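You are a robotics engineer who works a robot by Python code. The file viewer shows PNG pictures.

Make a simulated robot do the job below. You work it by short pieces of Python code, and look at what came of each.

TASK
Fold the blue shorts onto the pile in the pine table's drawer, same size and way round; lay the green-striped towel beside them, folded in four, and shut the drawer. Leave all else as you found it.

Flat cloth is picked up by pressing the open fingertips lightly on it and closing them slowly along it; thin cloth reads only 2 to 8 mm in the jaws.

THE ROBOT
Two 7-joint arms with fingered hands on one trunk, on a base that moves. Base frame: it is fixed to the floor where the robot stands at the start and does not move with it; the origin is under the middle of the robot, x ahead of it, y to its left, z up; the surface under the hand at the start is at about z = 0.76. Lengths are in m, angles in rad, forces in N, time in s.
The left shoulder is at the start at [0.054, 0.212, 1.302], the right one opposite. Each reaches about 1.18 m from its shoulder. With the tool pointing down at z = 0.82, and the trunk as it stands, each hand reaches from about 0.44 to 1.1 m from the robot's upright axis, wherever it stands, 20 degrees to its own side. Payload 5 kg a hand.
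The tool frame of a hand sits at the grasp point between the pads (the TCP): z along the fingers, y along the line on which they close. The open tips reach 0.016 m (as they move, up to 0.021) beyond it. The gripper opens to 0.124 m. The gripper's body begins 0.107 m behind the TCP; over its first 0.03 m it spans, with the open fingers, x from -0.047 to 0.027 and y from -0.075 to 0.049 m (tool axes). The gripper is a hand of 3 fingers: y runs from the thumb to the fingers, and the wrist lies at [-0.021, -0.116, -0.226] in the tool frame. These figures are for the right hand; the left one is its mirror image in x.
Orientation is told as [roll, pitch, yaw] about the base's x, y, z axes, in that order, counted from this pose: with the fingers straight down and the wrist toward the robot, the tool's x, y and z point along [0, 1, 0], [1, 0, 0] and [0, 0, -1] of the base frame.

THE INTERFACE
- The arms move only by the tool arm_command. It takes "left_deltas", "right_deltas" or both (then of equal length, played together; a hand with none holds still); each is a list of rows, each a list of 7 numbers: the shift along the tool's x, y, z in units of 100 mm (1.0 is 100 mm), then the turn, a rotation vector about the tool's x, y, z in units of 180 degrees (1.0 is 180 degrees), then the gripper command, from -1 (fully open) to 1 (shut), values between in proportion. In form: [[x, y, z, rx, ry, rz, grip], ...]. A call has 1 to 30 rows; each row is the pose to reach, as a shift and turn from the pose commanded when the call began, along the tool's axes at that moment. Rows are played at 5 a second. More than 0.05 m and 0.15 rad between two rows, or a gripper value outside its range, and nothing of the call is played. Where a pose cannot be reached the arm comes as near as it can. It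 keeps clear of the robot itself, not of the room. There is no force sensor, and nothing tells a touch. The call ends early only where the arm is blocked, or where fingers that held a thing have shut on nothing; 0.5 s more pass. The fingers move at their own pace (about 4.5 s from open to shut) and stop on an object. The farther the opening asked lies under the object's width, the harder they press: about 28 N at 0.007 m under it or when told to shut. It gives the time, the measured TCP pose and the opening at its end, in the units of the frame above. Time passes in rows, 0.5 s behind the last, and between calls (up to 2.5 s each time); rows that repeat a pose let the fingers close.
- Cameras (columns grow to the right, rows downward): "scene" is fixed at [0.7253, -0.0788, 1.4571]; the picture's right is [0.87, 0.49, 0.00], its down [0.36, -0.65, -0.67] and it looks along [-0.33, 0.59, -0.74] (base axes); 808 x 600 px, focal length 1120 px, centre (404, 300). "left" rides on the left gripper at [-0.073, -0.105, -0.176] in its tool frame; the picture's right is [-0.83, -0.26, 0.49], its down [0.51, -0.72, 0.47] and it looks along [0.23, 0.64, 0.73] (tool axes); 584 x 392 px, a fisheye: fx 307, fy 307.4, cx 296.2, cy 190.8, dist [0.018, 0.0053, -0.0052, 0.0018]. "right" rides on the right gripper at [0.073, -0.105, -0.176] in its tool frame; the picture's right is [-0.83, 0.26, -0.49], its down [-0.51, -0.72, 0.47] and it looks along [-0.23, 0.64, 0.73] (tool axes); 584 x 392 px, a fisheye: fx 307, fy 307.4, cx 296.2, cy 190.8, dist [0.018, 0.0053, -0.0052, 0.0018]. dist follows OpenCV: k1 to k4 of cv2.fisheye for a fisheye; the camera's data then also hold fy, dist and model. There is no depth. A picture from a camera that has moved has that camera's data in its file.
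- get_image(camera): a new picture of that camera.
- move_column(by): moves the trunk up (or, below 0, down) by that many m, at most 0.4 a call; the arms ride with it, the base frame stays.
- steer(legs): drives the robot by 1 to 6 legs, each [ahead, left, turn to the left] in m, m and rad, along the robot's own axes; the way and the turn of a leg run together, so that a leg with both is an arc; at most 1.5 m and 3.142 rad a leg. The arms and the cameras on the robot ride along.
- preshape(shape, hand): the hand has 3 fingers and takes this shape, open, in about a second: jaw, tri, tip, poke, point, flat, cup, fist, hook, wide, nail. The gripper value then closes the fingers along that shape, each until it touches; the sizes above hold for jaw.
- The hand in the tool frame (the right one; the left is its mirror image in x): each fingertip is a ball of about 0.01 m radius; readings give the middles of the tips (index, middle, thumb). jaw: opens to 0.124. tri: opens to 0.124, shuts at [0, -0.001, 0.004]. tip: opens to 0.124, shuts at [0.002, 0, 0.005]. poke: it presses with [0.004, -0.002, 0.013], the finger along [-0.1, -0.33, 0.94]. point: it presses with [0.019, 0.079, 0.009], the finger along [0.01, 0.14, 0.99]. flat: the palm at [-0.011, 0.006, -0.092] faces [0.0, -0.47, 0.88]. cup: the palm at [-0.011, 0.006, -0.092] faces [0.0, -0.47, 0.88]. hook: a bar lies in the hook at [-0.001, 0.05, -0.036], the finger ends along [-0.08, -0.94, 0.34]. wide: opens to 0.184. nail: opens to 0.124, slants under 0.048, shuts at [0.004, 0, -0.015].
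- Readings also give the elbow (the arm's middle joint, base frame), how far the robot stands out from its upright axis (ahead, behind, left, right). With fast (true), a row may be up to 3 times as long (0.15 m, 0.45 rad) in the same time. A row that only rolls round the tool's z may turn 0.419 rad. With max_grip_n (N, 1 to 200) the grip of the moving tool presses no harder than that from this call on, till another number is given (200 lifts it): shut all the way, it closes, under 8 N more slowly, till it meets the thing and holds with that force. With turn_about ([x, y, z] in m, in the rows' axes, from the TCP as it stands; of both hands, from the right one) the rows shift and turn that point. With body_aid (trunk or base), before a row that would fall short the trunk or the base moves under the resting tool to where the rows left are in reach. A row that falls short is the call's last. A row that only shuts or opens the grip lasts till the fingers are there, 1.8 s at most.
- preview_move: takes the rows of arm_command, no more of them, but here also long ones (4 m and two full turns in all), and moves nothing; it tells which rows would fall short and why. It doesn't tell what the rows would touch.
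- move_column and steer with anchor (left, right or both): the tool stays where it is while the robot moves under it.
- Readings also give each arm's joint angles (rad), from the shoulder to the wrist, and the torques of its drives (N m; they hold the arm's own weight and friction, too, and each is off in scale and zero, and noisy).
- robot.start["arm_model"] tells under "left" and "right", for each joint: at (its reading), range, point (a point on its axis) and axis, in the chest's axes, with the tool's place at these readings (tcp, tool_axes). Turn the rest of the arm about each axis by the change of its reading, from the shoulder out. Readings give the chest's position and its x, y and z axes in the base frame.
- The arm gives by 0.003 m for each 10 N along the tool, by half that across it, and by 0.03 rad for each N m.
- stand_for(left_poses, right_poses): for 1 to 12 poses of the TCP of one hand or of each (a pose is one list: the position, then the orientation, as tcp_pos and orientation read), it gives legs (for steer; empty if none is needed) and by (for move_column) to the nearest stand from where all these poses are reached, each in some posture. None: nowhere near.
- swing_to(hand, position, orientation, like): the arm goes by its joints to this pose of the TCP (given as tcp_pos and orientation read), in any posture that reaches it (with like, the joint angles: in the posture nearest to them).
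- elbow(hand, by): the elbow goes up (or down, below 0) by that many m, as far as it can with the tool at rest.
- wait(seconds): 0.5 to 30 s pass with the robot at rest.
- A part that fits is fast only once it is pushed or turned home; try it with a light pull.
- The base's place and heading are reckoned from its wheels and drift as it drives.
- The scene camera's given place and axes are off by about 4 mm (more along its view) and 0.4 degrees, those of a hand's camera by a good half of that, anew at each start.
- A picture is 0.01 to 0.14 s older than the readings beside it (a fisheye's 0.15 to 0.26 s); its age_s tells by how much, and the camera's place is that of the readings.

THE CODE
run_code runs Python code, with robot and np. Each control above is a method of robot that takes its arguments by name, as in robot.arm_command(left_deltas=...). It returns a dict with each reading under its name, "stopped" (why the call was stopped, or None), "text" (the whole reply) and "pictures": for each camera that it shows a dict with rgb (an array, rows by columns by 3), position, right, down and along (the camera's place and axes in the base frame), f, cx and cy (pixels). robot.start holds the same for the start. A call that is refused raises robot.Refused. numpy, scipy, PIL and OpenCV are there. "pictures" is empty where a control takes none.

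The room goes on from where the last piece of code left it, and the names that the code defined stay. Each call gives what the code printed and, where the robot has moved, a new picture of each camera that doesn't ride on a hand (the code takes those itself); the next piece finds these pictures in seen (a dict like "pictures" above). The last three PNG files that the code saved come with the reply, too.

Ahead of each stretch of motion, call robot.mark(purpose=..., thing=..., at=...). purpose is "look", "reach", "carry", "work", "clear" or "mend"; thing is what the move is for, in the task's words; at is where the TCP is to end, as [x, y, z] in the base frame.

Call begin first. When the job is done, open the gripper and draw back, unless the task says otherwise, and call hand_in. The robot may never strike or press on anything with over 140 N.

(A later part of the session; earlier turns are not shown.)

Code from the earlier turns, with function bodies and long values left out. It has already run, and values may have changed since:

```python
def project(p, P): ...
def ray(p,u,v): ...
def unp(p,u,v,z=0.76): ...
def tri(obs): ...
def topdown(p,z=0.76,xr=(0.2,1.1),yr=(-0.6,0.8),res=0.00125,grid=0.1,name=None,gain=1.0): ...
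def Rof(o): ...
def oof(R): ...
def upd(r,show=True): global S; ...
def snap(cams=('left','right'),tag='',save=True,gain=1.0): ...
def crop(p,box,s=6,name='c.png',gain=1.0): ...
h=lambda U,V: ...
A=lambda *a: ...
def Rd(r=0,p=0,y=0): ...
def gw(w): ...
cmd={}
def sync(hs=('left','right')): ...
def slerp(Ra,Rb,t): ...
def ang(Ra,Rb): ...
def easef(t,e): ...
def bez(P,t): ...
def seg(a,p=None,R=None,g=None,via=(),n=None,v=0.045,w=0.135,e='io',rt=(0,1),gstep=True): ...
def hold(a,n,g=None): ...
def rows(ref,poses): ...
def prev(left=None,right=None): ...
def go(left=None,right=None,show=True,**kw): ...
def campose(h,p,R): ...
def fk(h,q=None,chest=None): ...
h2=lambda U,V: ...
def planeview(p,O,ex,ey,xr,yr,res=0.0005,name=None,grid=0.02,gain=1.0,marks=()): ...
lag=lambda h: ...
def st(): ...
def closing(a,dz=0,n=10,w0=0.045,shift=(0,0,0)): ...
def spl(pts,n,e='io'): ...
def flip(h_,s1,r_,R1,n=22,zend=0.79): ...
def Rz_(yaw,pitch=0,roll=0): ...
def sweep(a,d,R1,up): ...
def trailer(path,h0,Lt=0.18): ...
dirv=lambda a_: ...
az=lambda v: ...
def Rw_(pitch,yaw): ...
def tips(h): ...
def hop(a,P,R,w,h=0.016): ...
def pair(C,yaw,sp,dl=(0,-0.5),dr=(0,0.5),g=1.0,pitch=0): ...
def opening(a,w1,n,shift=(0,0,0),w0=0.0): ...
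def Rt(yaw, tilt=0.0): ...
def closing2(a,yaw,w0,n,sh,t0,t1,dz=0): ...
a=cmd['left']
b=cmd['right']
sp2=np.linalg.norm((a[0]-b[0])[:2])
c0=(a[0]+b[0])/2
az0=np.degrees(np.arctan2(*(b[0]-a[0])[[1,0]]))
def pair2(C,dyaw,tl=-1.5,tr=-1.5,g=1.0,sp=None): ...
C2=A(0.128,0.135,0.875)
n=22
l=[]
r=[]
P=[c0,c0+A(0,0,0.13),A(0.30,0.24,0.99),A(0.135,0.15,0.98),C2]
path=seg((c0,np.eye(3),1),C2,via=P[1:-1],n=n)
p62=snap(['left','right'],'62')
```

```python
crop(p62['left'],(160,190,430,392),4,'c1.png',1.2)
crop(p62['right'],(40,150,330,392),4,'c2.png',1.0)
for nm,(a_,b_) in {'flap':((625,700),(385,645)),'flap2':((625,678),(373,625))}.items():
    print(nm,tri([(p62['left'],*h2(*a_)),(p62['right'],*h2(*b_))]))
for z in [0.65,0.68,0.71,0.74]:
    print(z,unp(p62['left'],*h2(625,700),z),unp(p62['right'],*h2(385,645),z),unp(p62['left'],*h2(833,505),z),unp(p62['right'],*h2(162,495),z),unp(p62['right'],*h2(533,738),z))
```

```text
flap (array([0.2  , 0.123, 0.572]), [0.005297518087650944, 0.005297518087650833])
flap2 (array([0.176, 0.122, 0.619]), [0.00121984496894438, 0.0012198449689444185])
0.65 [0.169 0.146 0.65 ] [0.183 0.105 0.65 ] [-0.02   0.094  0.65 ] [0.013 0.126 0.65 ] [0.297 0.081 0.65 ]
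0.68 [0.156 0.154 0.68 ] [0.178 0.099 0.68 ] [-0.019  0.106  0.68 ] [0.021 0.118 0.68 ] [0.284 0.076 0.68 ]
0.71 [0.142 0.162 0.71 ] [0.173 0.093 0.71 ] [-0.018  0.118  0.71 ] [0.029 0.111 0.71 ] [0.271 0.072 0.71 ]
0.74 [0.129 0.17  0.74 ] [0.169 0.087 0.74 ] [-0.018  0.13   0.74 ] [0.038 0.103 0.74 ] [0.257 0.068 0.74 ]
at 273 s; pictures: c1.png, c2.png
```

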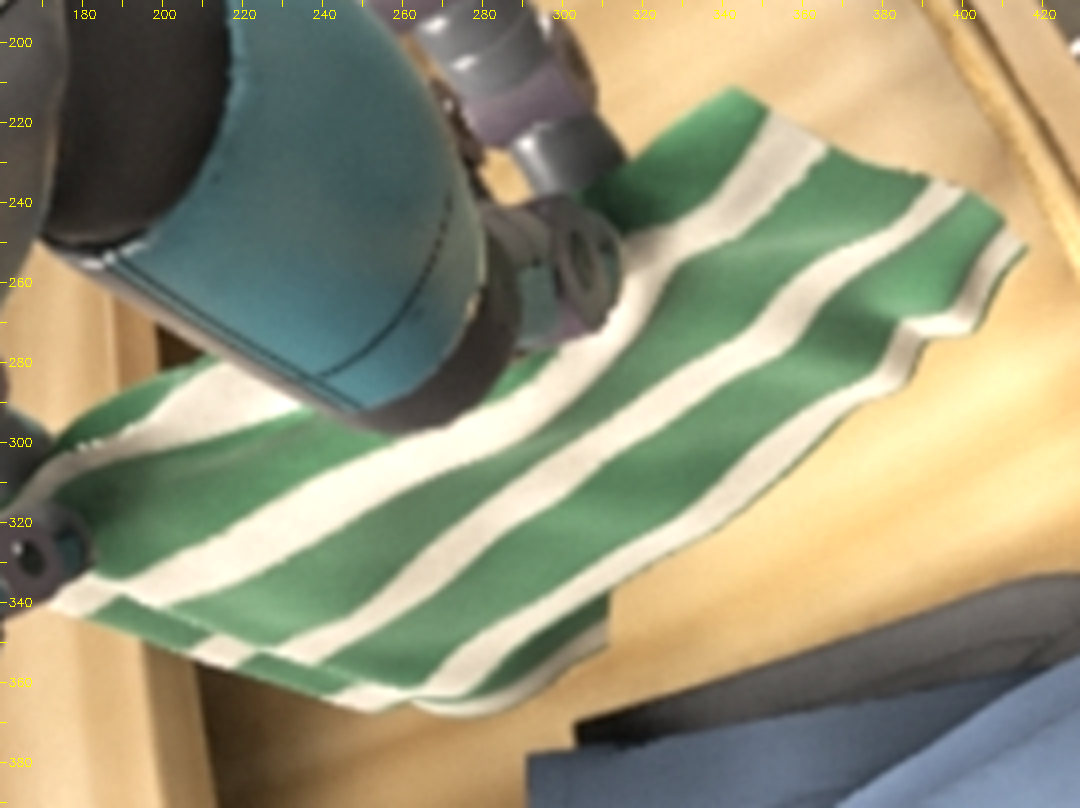

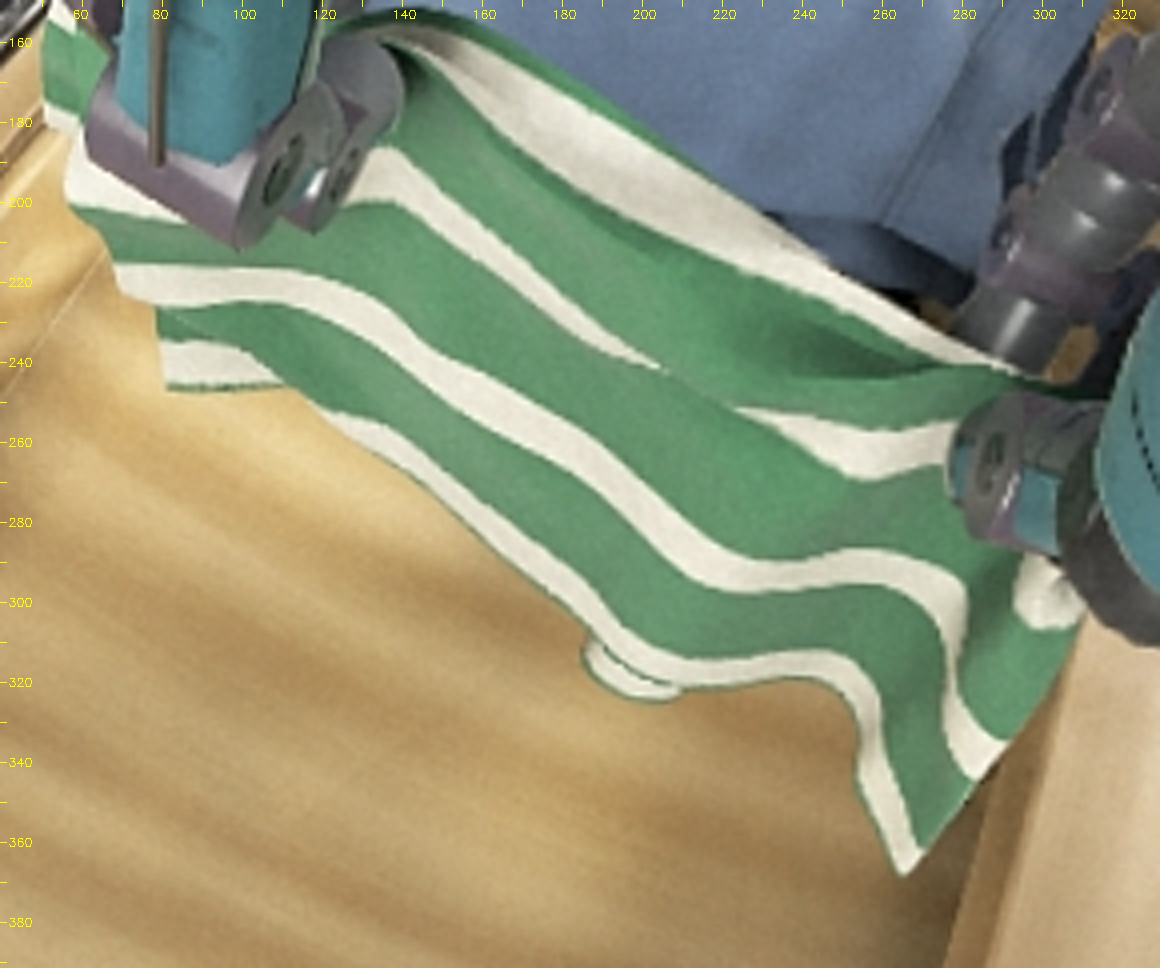

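```python
def pair3(C,dyaw,lean,g=1.0,sp=None):   # lean>0: tops of the hands toward +y
    s=dirv(az0+dyaw)*(sp or sp2)/2
    return (C-s,Rt(-95+dyaw,-1.5-lean),g),(C+s,Rt(85+dyaw,-1.5+lean),g)
C3=A(0.122,-0.065,0.832)
robot.mark(purpose='carry',thing='green-striped towel',at=(C3+A(0.07,0,0)).tolist())
n=12; l=[];r=[]
for i in range(1,n+1):
    f=easef(i/n,'io'); x,y=pair3(bez([C2,A(0.127,0.06,0.85),C3],f),2,20*f); l.append(x); r.append(y)
print(l[-1][1]@A(0,0,-1), r[-1][1]@A(0,0,-1))
pv=prev(left=l,right=r)
if 'every row' in pv['text']:
    go(left=l,right=r); st()
    p63=snap(['left','right'],'63')
```

```text
[0.019 0.366 0.93 ] [0.017 0.317 0.948]
every row is in reach
left fingertips at the last pose, as now bent (base frame): [[0.04, -0.076, 0.832], [0.066, -0.073, 0.833], [0.049, -0.058, 0.829]]
right fingertips at the last pose, as now bent (base frame): [[0.184, -0.056, 0.825], [0.209, -0.058, 0.825], [0.19, -0.074, 0.834]]
t 275.5 stopped: None
  left [0.0513, -0.0635, 0.8325] [0.0, -0.373, -1.625] w 0.005 elb [0.033, 0.5621, 0.942]
  right [0.1926, -0.0682, 0.832] [0.004, 0.323, 1.517] w 0.0082 elb [-0.1739, -0.251, 1.244]
  base [-0.3316, 0.4254, 0.004] chest [-0.2935, 0.4253, 1.3094] trunk [-0.49, 0.073] out [0.6, 0.26, 0.28, 0.76]
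left lag mm [-0.  -0.6  0.5] rot [ 0.002 -0.    -0.002] w 0.005 [[-0.0102, 0.0129, 0.0049], [0.0147, 0.0088, 0.0025], [-0.0011, -0.0052, 0.0007]] [29.36, -18.64, 12.1, 11.96, 0.67, 1.63, 0.26]
right lag mm [-0.1 -1.1  0. ] rot [ 0.     0.004 -0.003] w 0.0082 [[0.0086, 0.0126, 0.0038], [-0.0159, 0.0118, 0.0029], [0.0019, -0.0072, 0.0008]] [21.19, 14.15, 14.77, 2.41, 0.68, -0.01, -0.08]
at 276 s; pictures: scene, left63.png, right63.png
```

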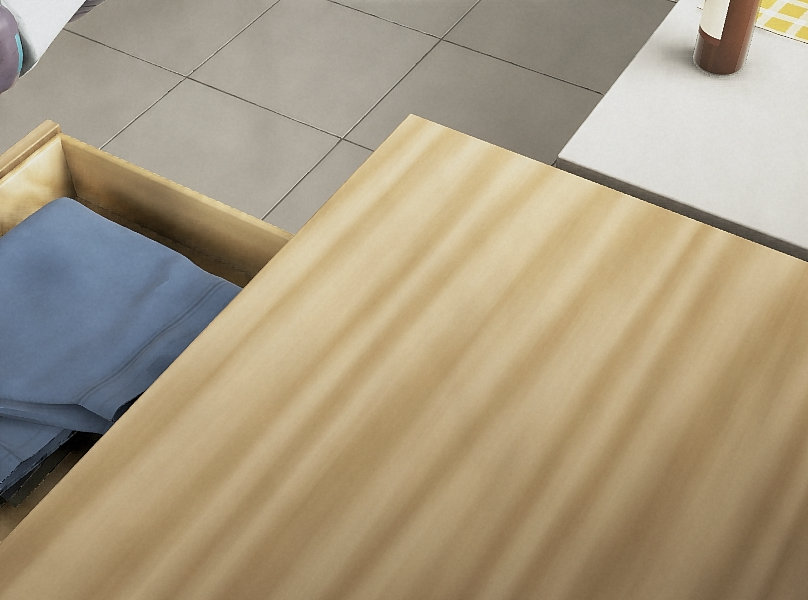

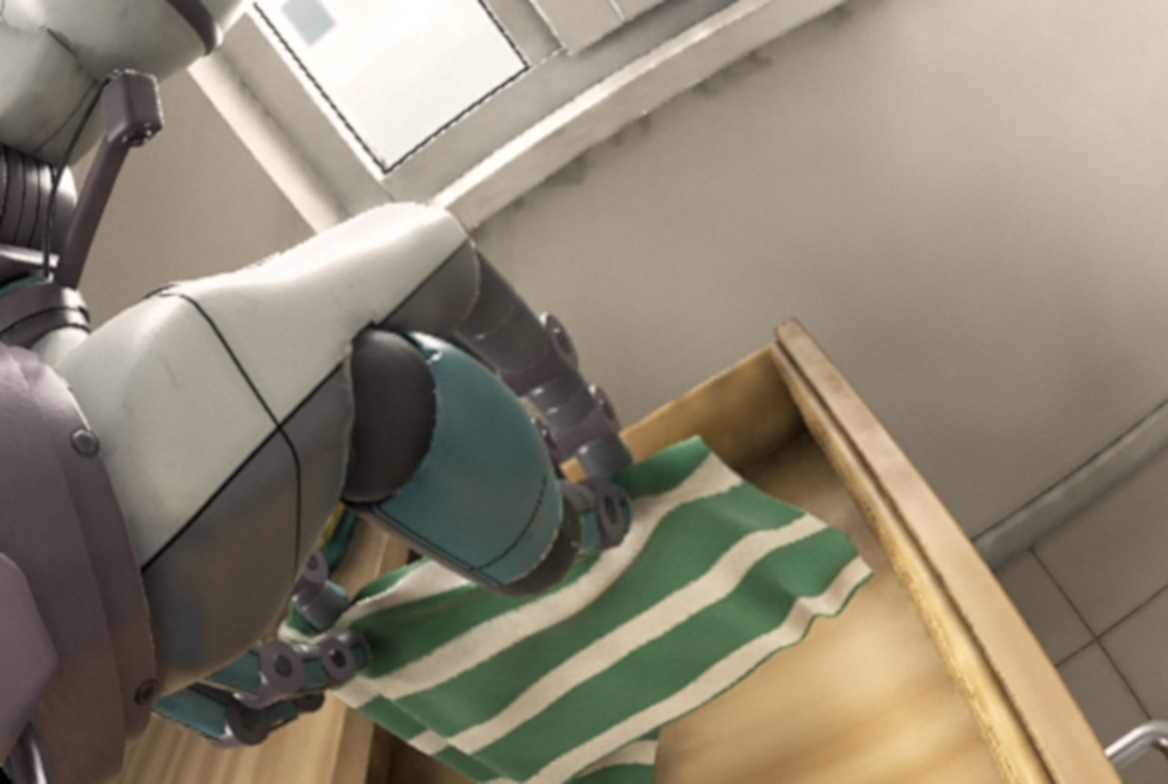

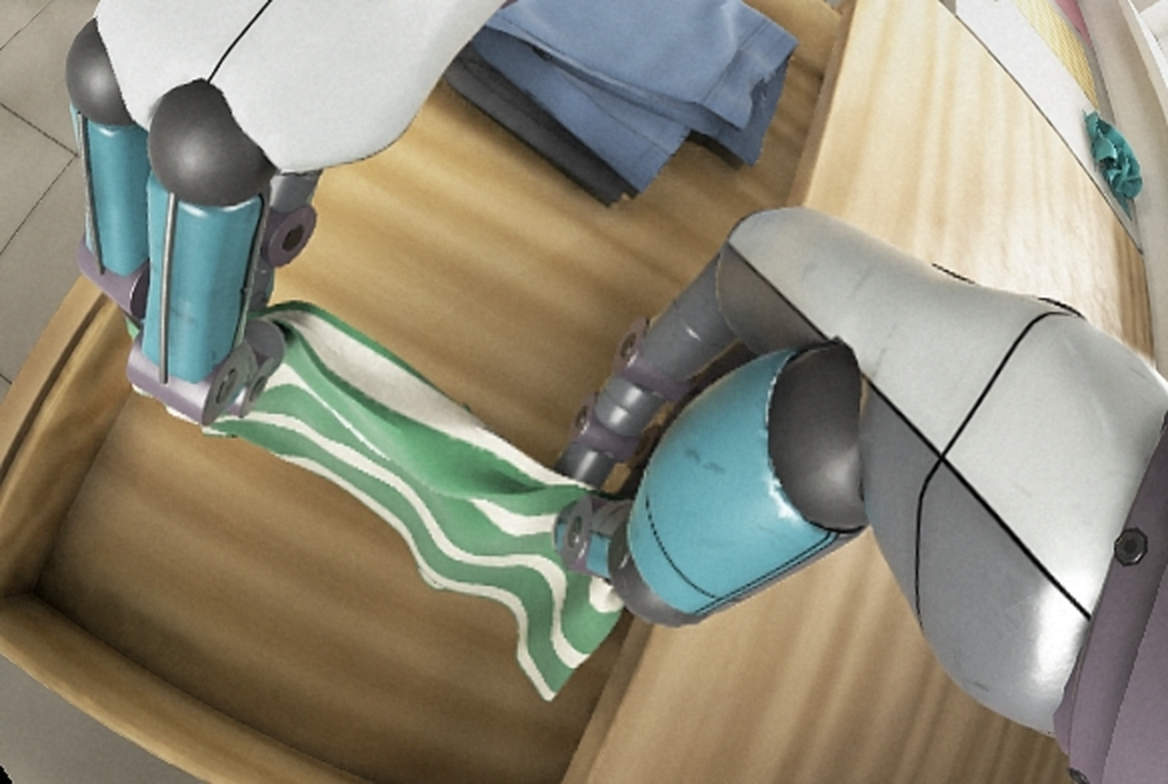

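```python
def pair4(C,dyaw,lean,dz,g=1.0):
    s=dirv(az0+dyaw)*np.sqrt(sp2**2-dz**2)/2-A(0,0,dz/2)
    return (C-s,Rt(-95+dyaw,-1.5-lean),g),(C+s,Rt(85+dyaw,-1.5+lean),g)
C4=A(0.39,0.34,0.935)
robot.mark(purpose='mend',thing='green-striped towel',at=(C4+A(0.066,0,-0.025)).tolist())
f=spl([C3,A(0.122,-0.03,0.92),A(0.125,0.12,0.99),A(0.15,0.29,1.0),A(0.25,0.34,0.975),C4],0)
n=26; l=[];r=[]
for i in range(1,n+1):
    t=easef(i/n,'io'); x,y=pair4(f(t),2+1.5*t,20-30*min(1,t*1.3),0.05*np.clip((t-0.5)*2,0,1)); l.append(x); r.append(y)
print(np.array([x[0] for x in r])[::2]); print(max(np.linalg.norm(x[0]-y[0]) for x,y in zip(l[:-1],l[1:])))
pv=prev(left=l,right=r)
if 'every row' in pv['text']:
    go(left=l,right=r); st()
    p64=snap(['left','right'],'64')
```

```text
[[ 0.193 -0.063  0.846]
 [ 0.192 -0.052  0.882]
 [ 0.193 -0.031  0.922]
 [ 0.194  0.009  0.955]
 [ 0.196  0.068  0.979]
 [ 0.195  0.139  0.994]
 [ 0.195  0.212  1.002]
 [ 0.211  0.275  0.997]
 [ 0.255  0.317  0.982]
 [ 0.313  0.338  0.963]
 [ 0.366  0.345  0.944]
 [ 0.41   0.344  0.927]
 [ 0.444  0.341  0.915]]
0.03733183041508935
every row is in reach
left fingertips at the last pose, as now bent (base frame): [[0.313, 0.328, 0.953], [0.338, 0.331, 0.956], [0.322, 0.345, 0.96]]
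right fingertips at the last pose, as now bent (base frame): [[0.447, 0.354, 0.909], [0.472, 0.352, 0.91], [0.454, 0.333, 0.908]]
t 282.2 stopped: None
  left [0.3245, 0.3402, 0.96] [-0.002, 0.149, -1.6] w 0.0046 elb [0.151, 0.8161, 1.1712]
  right [0.4562, 0.3399, 0.9108] [-0.003, -0.201, 1.546] w 0.0075 elb [0.0939, -0.048, 1.143]
  base [-0.3316, 0.4254, 0.004] chest [-0.2933, 0.4256, 1.3095] trunk [-0.49, 0.073] out [0.86, 0.26, 0.48, 0.56]
left lag mm [ 0.6 -0.  -0. ] rot [ 0.001  0.002 -0.003] w 0.0046 [[-0.0096, 0.0131, 0.0051], [0.0147, 0.0088, 0.0025], [-0.0011, -0.0052, 0.0007]] [46.1, -1.48, 19.06, 5.23, 1.2, 0.98, 0.3]
right lag mm [0.1 0.1 0.8] rot [ 0.    -0.003  0.001] w 0.0075 [[0.007, 0.0144, 0.0041], [-0.0159, 0.0118, 0.004], [0.0015, -0.0069, 0.0005]] [43.98, 3.99, 15.17, 6.34, 1.06, 0.62, -0.08]
at 283 s; pictures: scene, left64.png, right64.png
```

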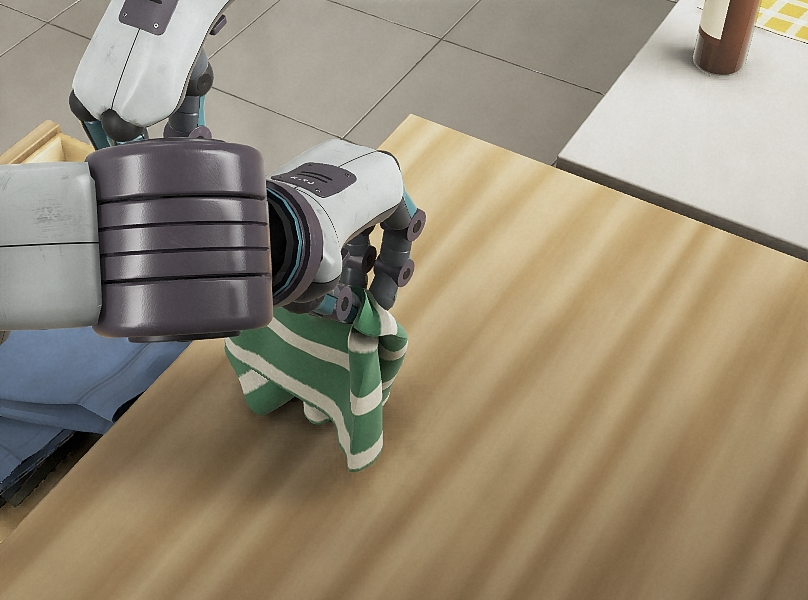

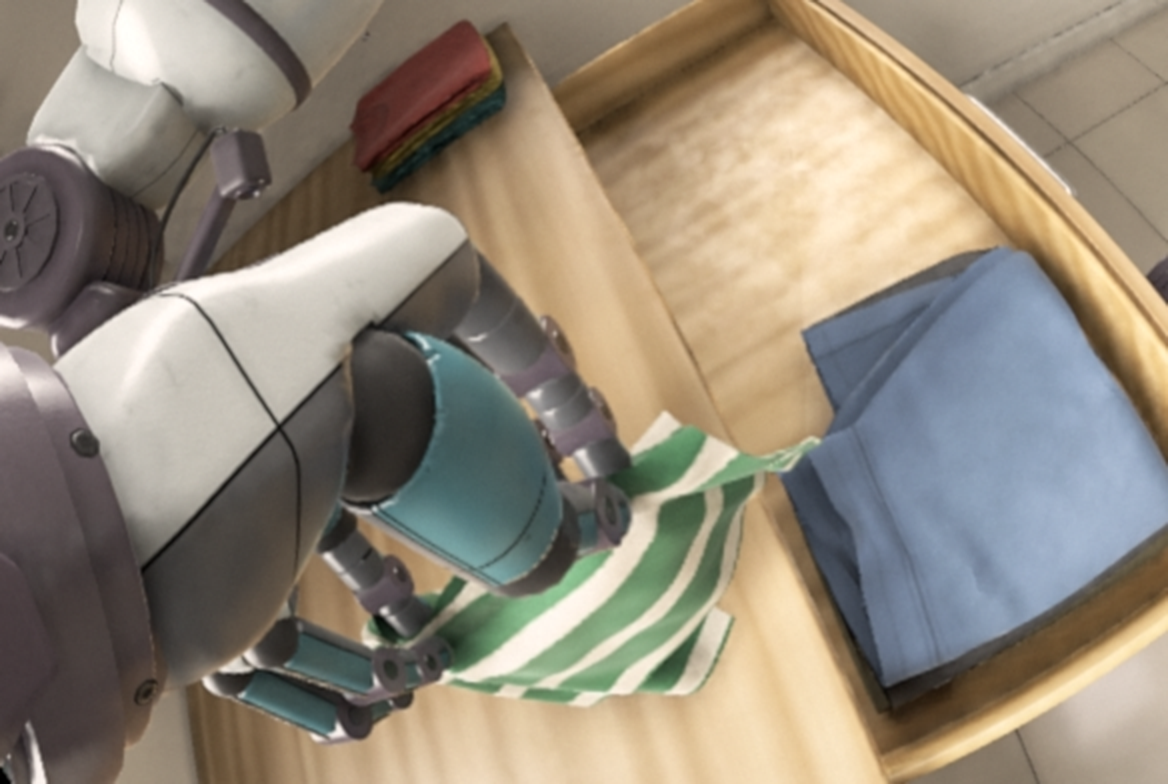

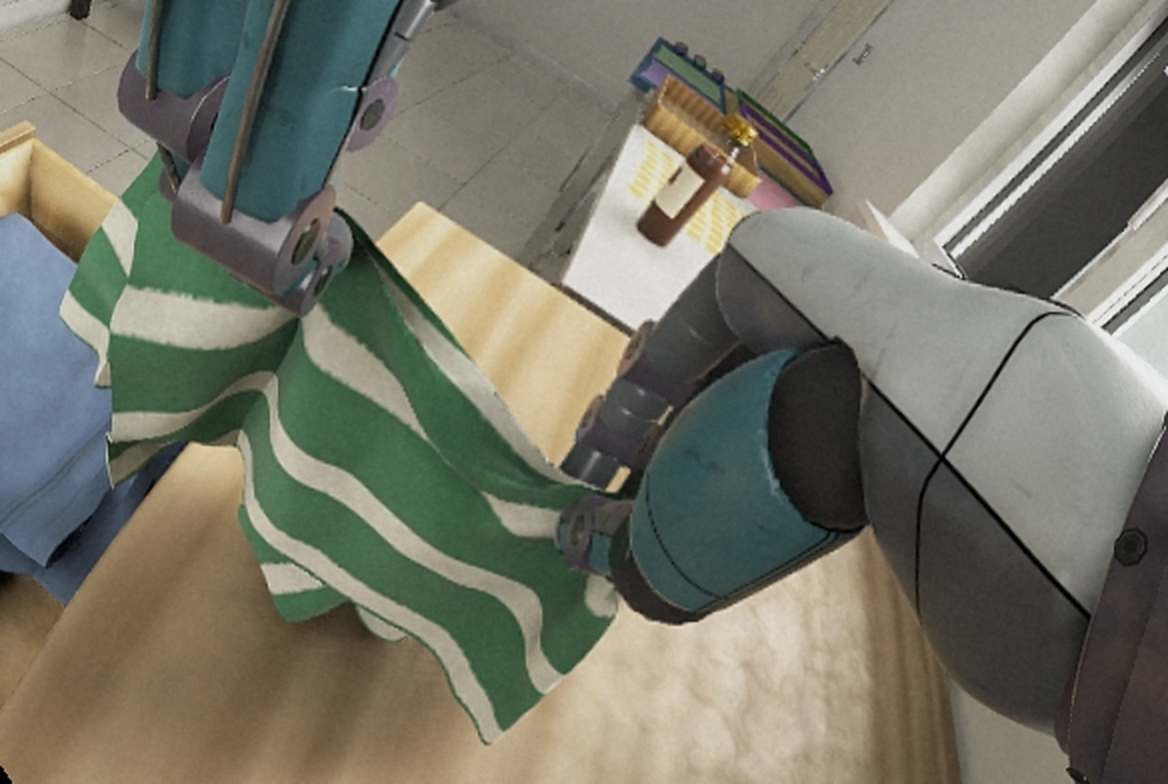

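```python
C5=A(0.47,0.33,0.882)
robot.mark(purpose='mend',thing='green-striped towel',at=(C5+A(0.066,0,-0.025)).tolist())
n=9; l=[];r=[]
for i in range(1,n+1):
    t=easef(i/n,'io'); x,y=pair4(C4+(C5-C4)*t,3.5,-10,0.05); l.append(x); r.append(y)
pv=prev(left=l,right=r)
if 'every row' in pv['text']:
    go(left=l,right=r); st()
    p65=snap(['left','right'],'65')
```

```text
every row is in reach
left fingertips at the last pose, as now bent (base frame): [[0.394, 0.318, 0.901], [0.418, 0.321, 0.903], [0.402, 0.335, 0.907]]
right fingertips at the last pose, as now bent (base frame): [[0.529, 0.345, 0.856], [0.552, 0.342, 0.856], [0.535, 0.323, 0.855]]
t 285.5 stopped: None
  left [0.404, 0.3303, 0.9064] [-0.005, 0.148, -1.601] w 0.0046 elb [0.1631, 0.7651, 1.1529]
  right [0.5361, 0.3299, 0.8575] [-0.003, -0.202, 1.546] w 0.0072 elb [0.136, 0.0381, 1.1288]
  base [-0.3316, 0.4254, 0.004] chest [-0.293, 0.4258, 1.3093] trunk [-0.49, 0.073] out [0.94, 0.26, 0.43, 0.48]
left lag mm [ 0.1  0.1 -0.6] rot [-0.     0.005 -0.003] w 0.0046 [[-0.0096, 0.0131, 0.0051], [0.0147, 0.0088, 0.0025], [-0.0011, -0.0052, 0.0007]] [50.07, -1.61, 17.86, 5.55, 1.24, 0.69, 0.43]
right lag mm [-0.   0.1  0.5] rot [ 0.001 -0.003  0.001] w 0.0072 [[0.007, 0.0144, 0.0041], [-0.0159, 0.0118, 0.004], [0.0015, -0.0069, 0.0005]] [48.09, 3.81, 13.14, 8.24, 1.45, 0.43, -0.05]
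at 286 s; pictures: scene, left65.png, right65.png
```

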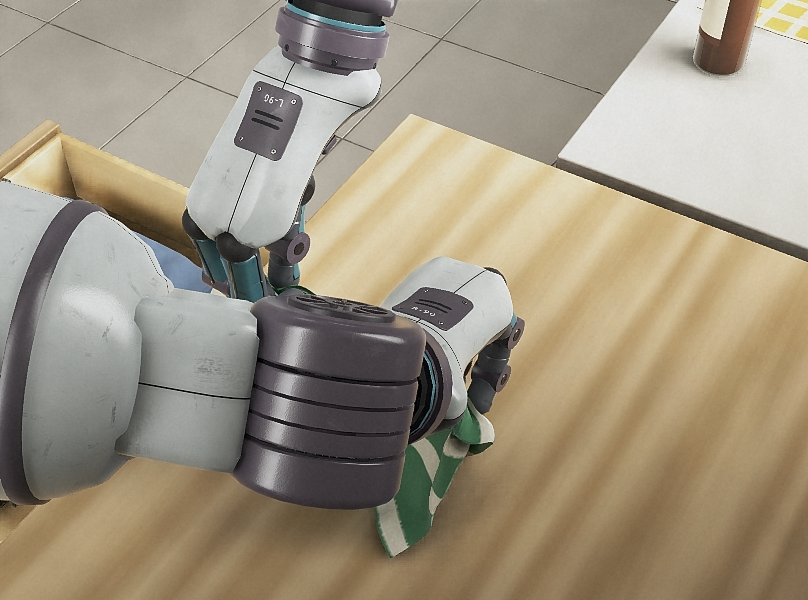

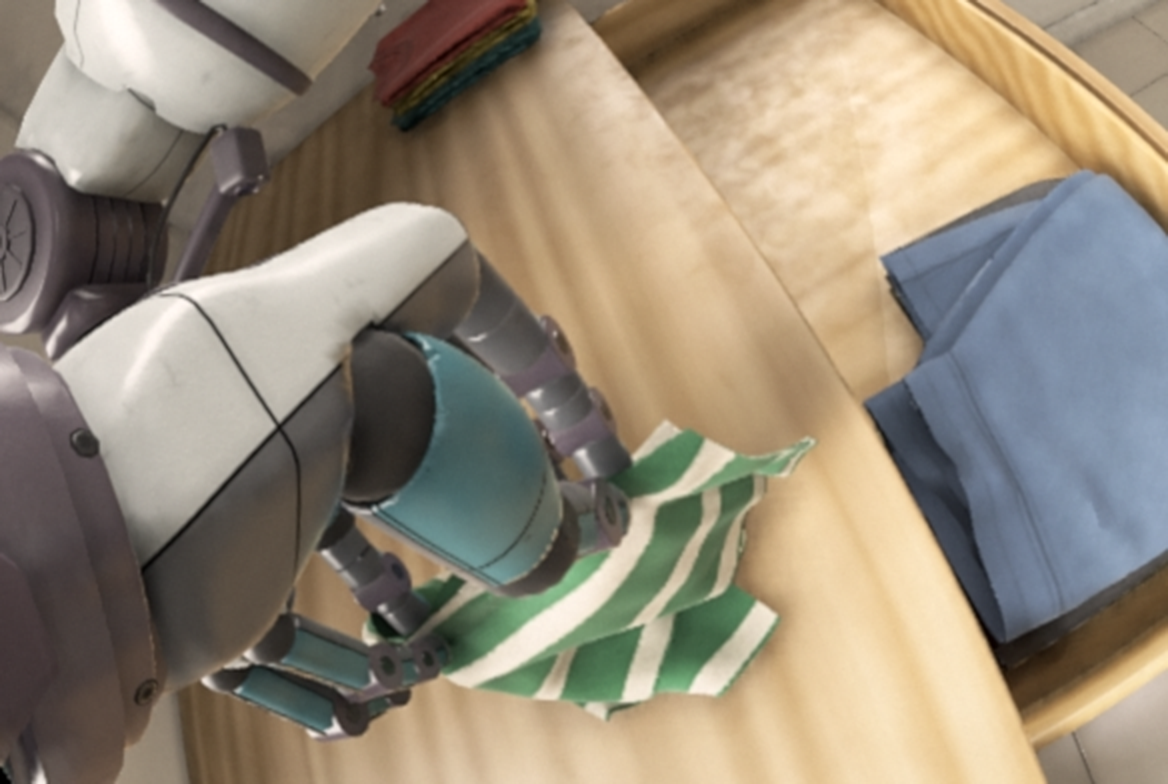

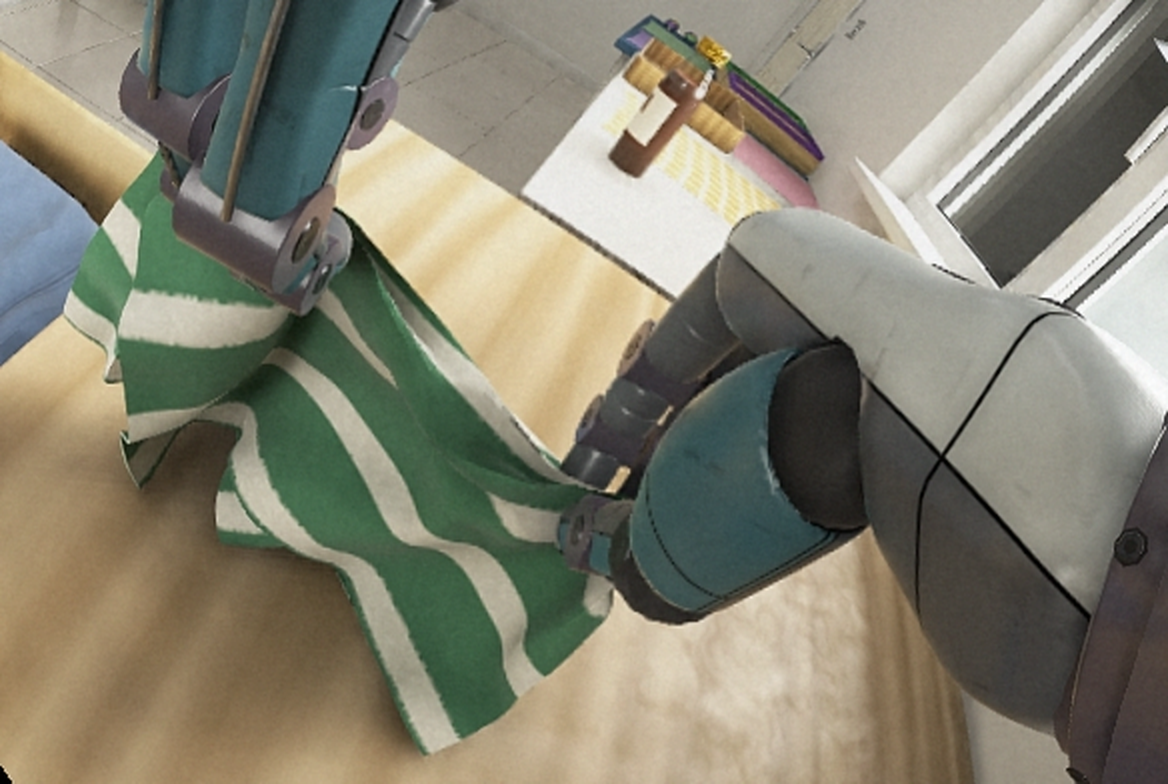

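```python
sc=seen['scene']
print('A+',tri([(p65['left'],*h2(812,440)),(p65['right'],*h2(110,383))]))
print('A+ s7 start',tri([(p65['left'],*h2(790,452)),(p65['right'],*h2(66,310))]))
print('F1+',unp(p65['left'],*h2(607,716),0.765),'B+',unp(p65['left'],*h2(778,615),0.763),unp(p65['left'],*h2(720,692),0.763))
print('F1-',tri([(sc,392,557),(p65['right'],*h2(428,754))]))
for z in [0.765,0.78,0.80]: print('A-',unp(p65['right'],*h2(140,490),z),unp(p65['right'],*h2(122,433),z+0.02),'B-?',unp(p65['right'],*h2(218,545),z))
crop(p65['left'],(190,190,430,380),4,'c1.png',1.1); crop(p65['right'],(20,60,320,392),3,'c2.png',1.3)
```

```text
A+ (array([0.333, 0.317, 0.781]), [0.01296447940224193, 0.012964479402241975])
A+ s7 start (array([0.331, 0.318, 0.817]), [0.004528298558179679, 0.004528298558179703])
F1+ [0.495 0.391 0.765] B+ [0.383 0.38  0.763] [0.429 0.403 0.763]
F1- (array([0.53 , 0.253, 0.768]), [0.0013257852411660191, 0.001325785241165993])
A- [0.38  0.296 0.765] [0.366 0.304 0.785] B-? [0.421 0.294 0.765]
A- [0.385 0.29  0.78 ] [0.373 0.296 0.8  ] B-? [0.423 0.288 0.78 ]
A- [0.392 0.281 0.8  ] [0.381 0.286 0.82 ] B-? [0.426 0.279 0.8  ]
at 286 s; pictures: c1.png, c2.png
```

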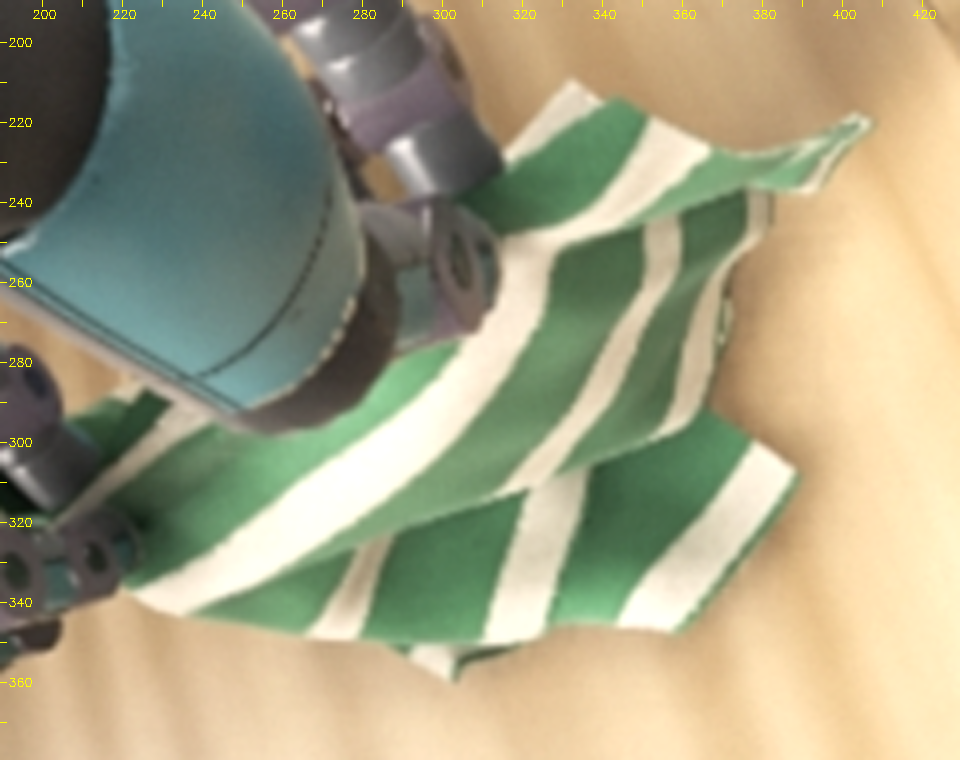

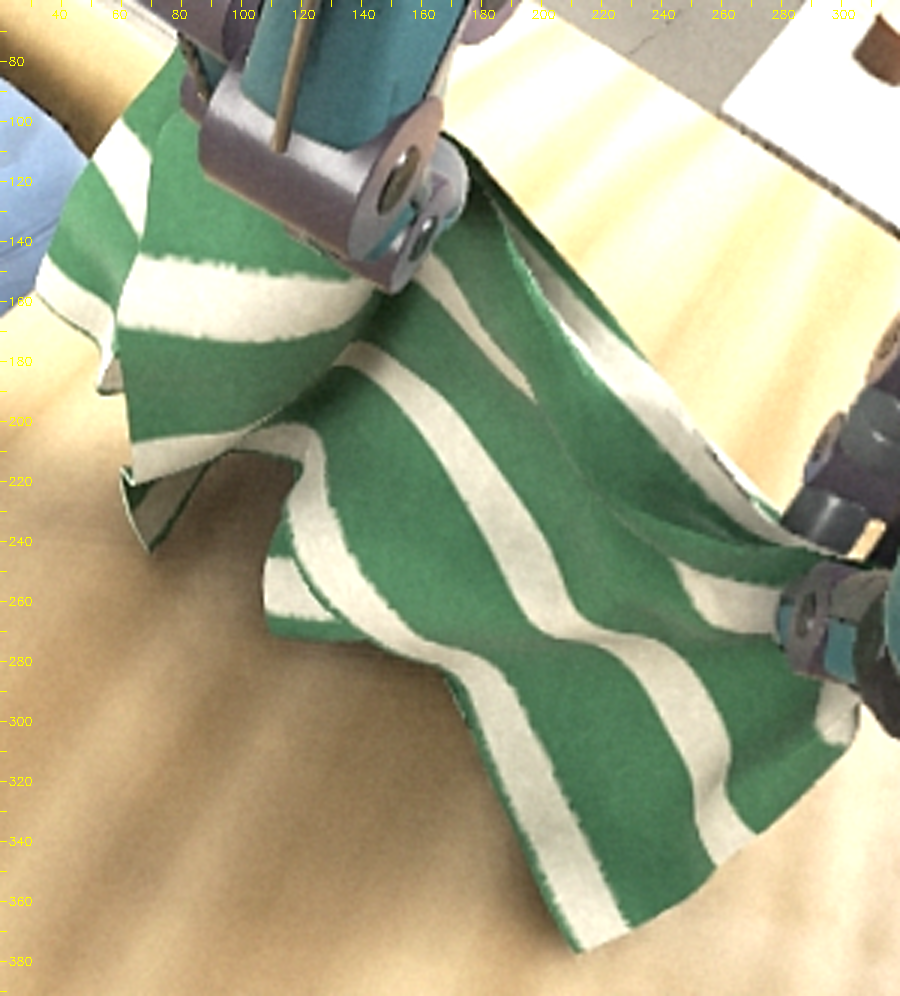

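```python
C6=A(0.435,0.325,0.802)
robot.mark(purpose='mend',thing='green-striped towel',at=(C6+A(0.07,0,-0.01)).tolist())
n=10; l=[];r=[]
for i in range(1,n+1):
    t=easef(i/n,'io'); x,y=pair4(C5+(C6-C5)*t,3.5,-10*(1-t),0.05-0.03*t); l.append(x); r.append(y)
l+=opening(l[-1],0.05,8); r+=opening(r[-1],0.05,8)
l+=seg(l[-1],A(0.36,0.42,0.88),Rt(-70),via=[l[-1][0]+A(0,0,0.07)],n=8); r+=seg(r[-1],A(0.50,0.25,0.875),Rt(55),via=[r[-1][0]+A(0,0,0.08)],n=8)
pv=prev(left=l,right=r)
if 'every row' in pv['text']:
    go(left=l,right=r); st()
    p66=snap(['left','right'],'66')
```

```text
every row is in reach
left fingertips at the last pose, as now bent (base frame): [[0.356, 0.404, 0.875], [0.377, 0.416, 0.877], [0.356, 0.424, 0.879]]
right fingertips at the last pose, as now bent (base frame): [[0.502, 0.266, 0.872], [0.52, 0.251, 0.872], [0.495, 0.245, 0.875]]
t 293.1 stopped: None
  left [0.36, 0.4197, 0.8806] [0.003, -0.005, -1.222] w 0.0499 elb [0.0839, 0.8991, 1.1221]
  right [0.4993, 0.2496, 0.8757] [0.0, -0.002, 0.957] w 0.0498 elb [0.079, -0.0859, 1.1808]
  base [-0.3316, 0.4254, 0.004] chest [-0.2937, 0.4257, 1.3097] trunk [-0.49, 0.073] out [0.9, 0.26, 0.56, 0.6]
left lag mm [ 0.  -0.3  0.6] rot [-0.004 -0.005 -0.   ] w 0.0499 [[-0.0087, 0.035, 0.0053], [0.0162, 0.0339, 0.0057], [-0.0001, -0.0366, 0.0041]] [42.94, 2.15, 19.81, 5.49, 0.62, 1.32, 0.23]
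right lag mm [-0.7 -0.4  0.7] rot [ 0.002 -0.001 -0.003] w 0.0498 [[0.0095, 0.0351, 0.005], [-0.0161, 0.0343, 0.0052], [0.0009, -0.0347, 0.0034]] [43.09, 4.38, 17.01, 5.93, 0.69, 0.82, -0.04]
at 293 s; pictures: scene, left66.png, right66.png
```

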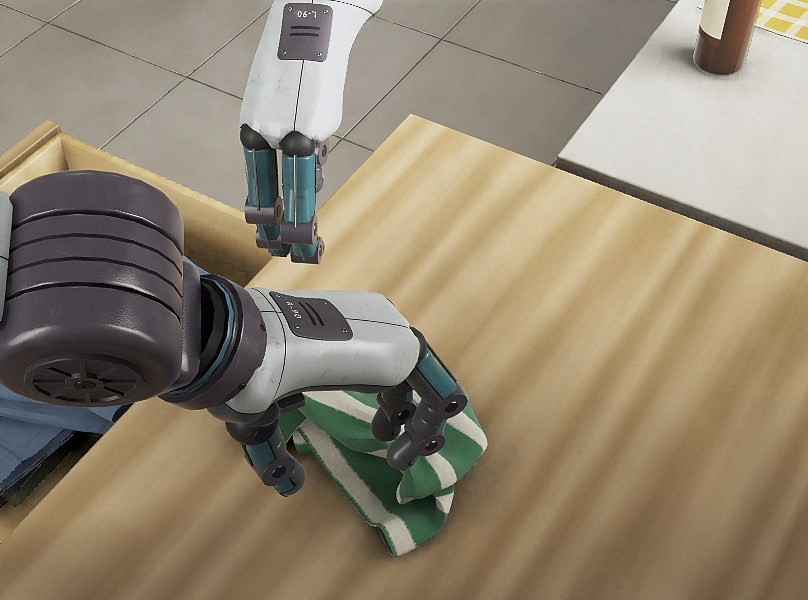

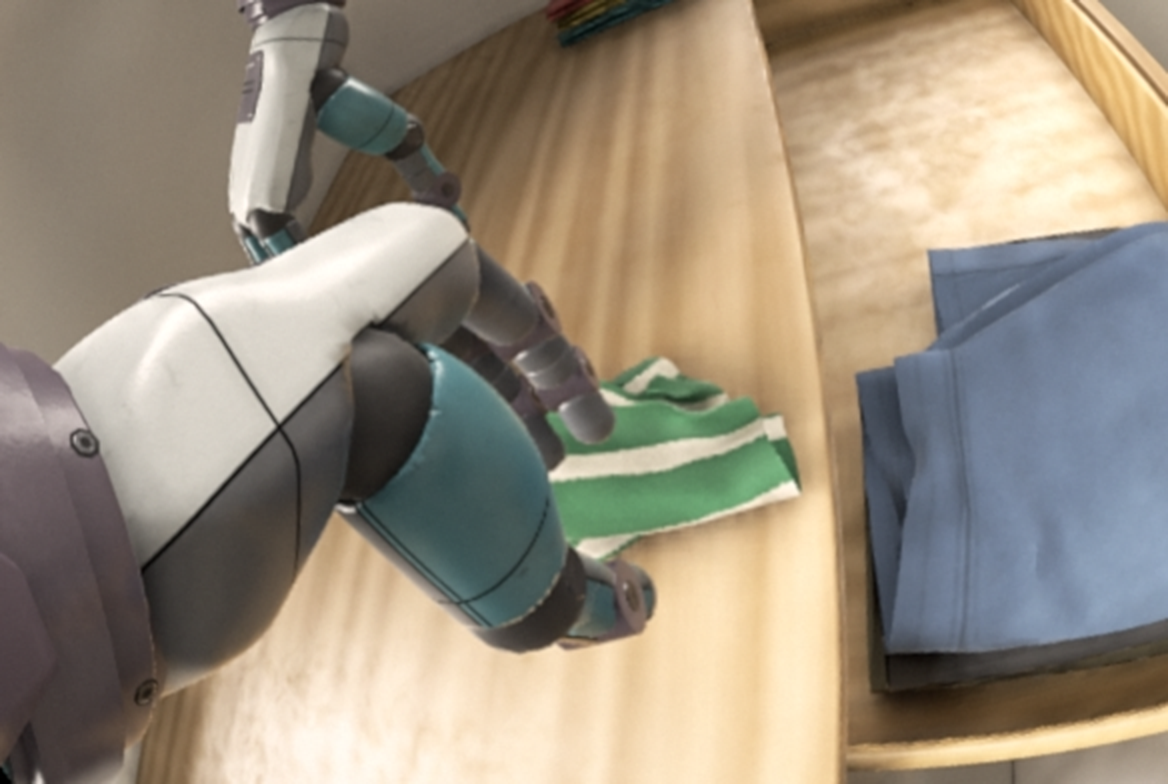

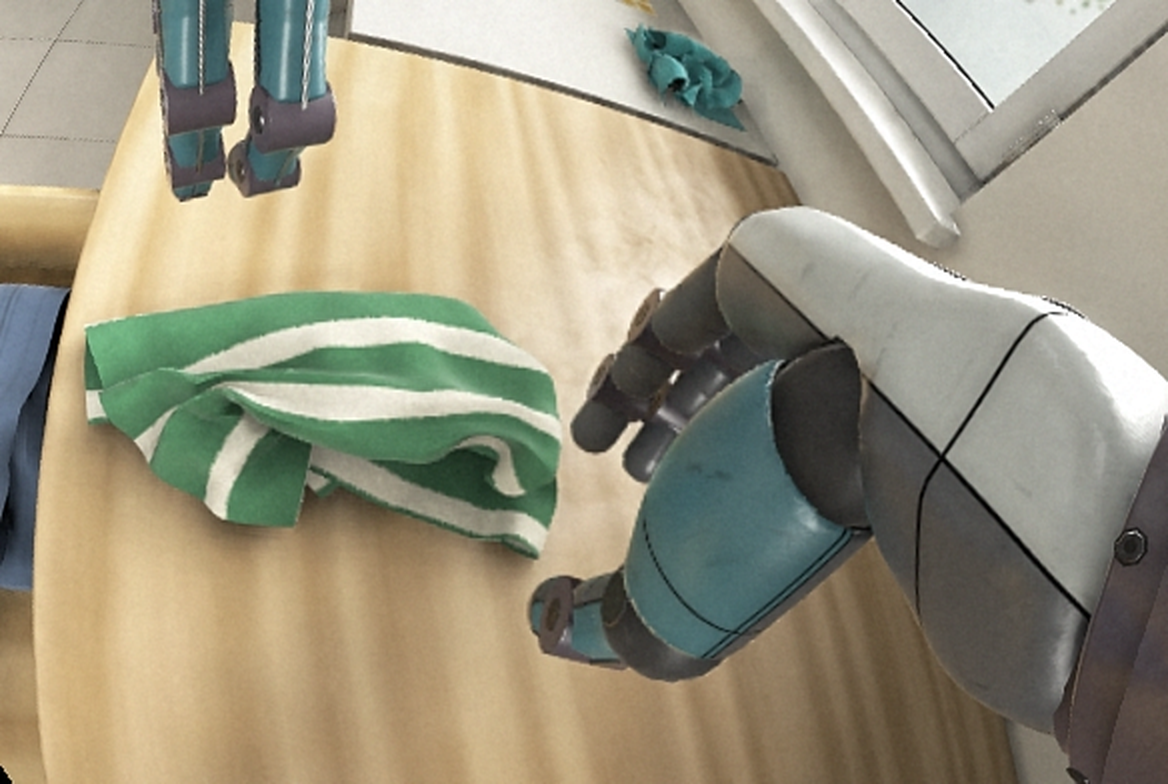

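```python
sc=seen['scene']
crop(p66['right'],(30,135,295,290),5,'c1.png',1.15)
crop(p66['left'],(260,165,415,295),7,'c2.png',1.0)
crop(sc,(270,370,510,570),5,'c3.png',1.25)
```

```text
at 293 s; pictures: c1.png, c2.png, c3.png
```

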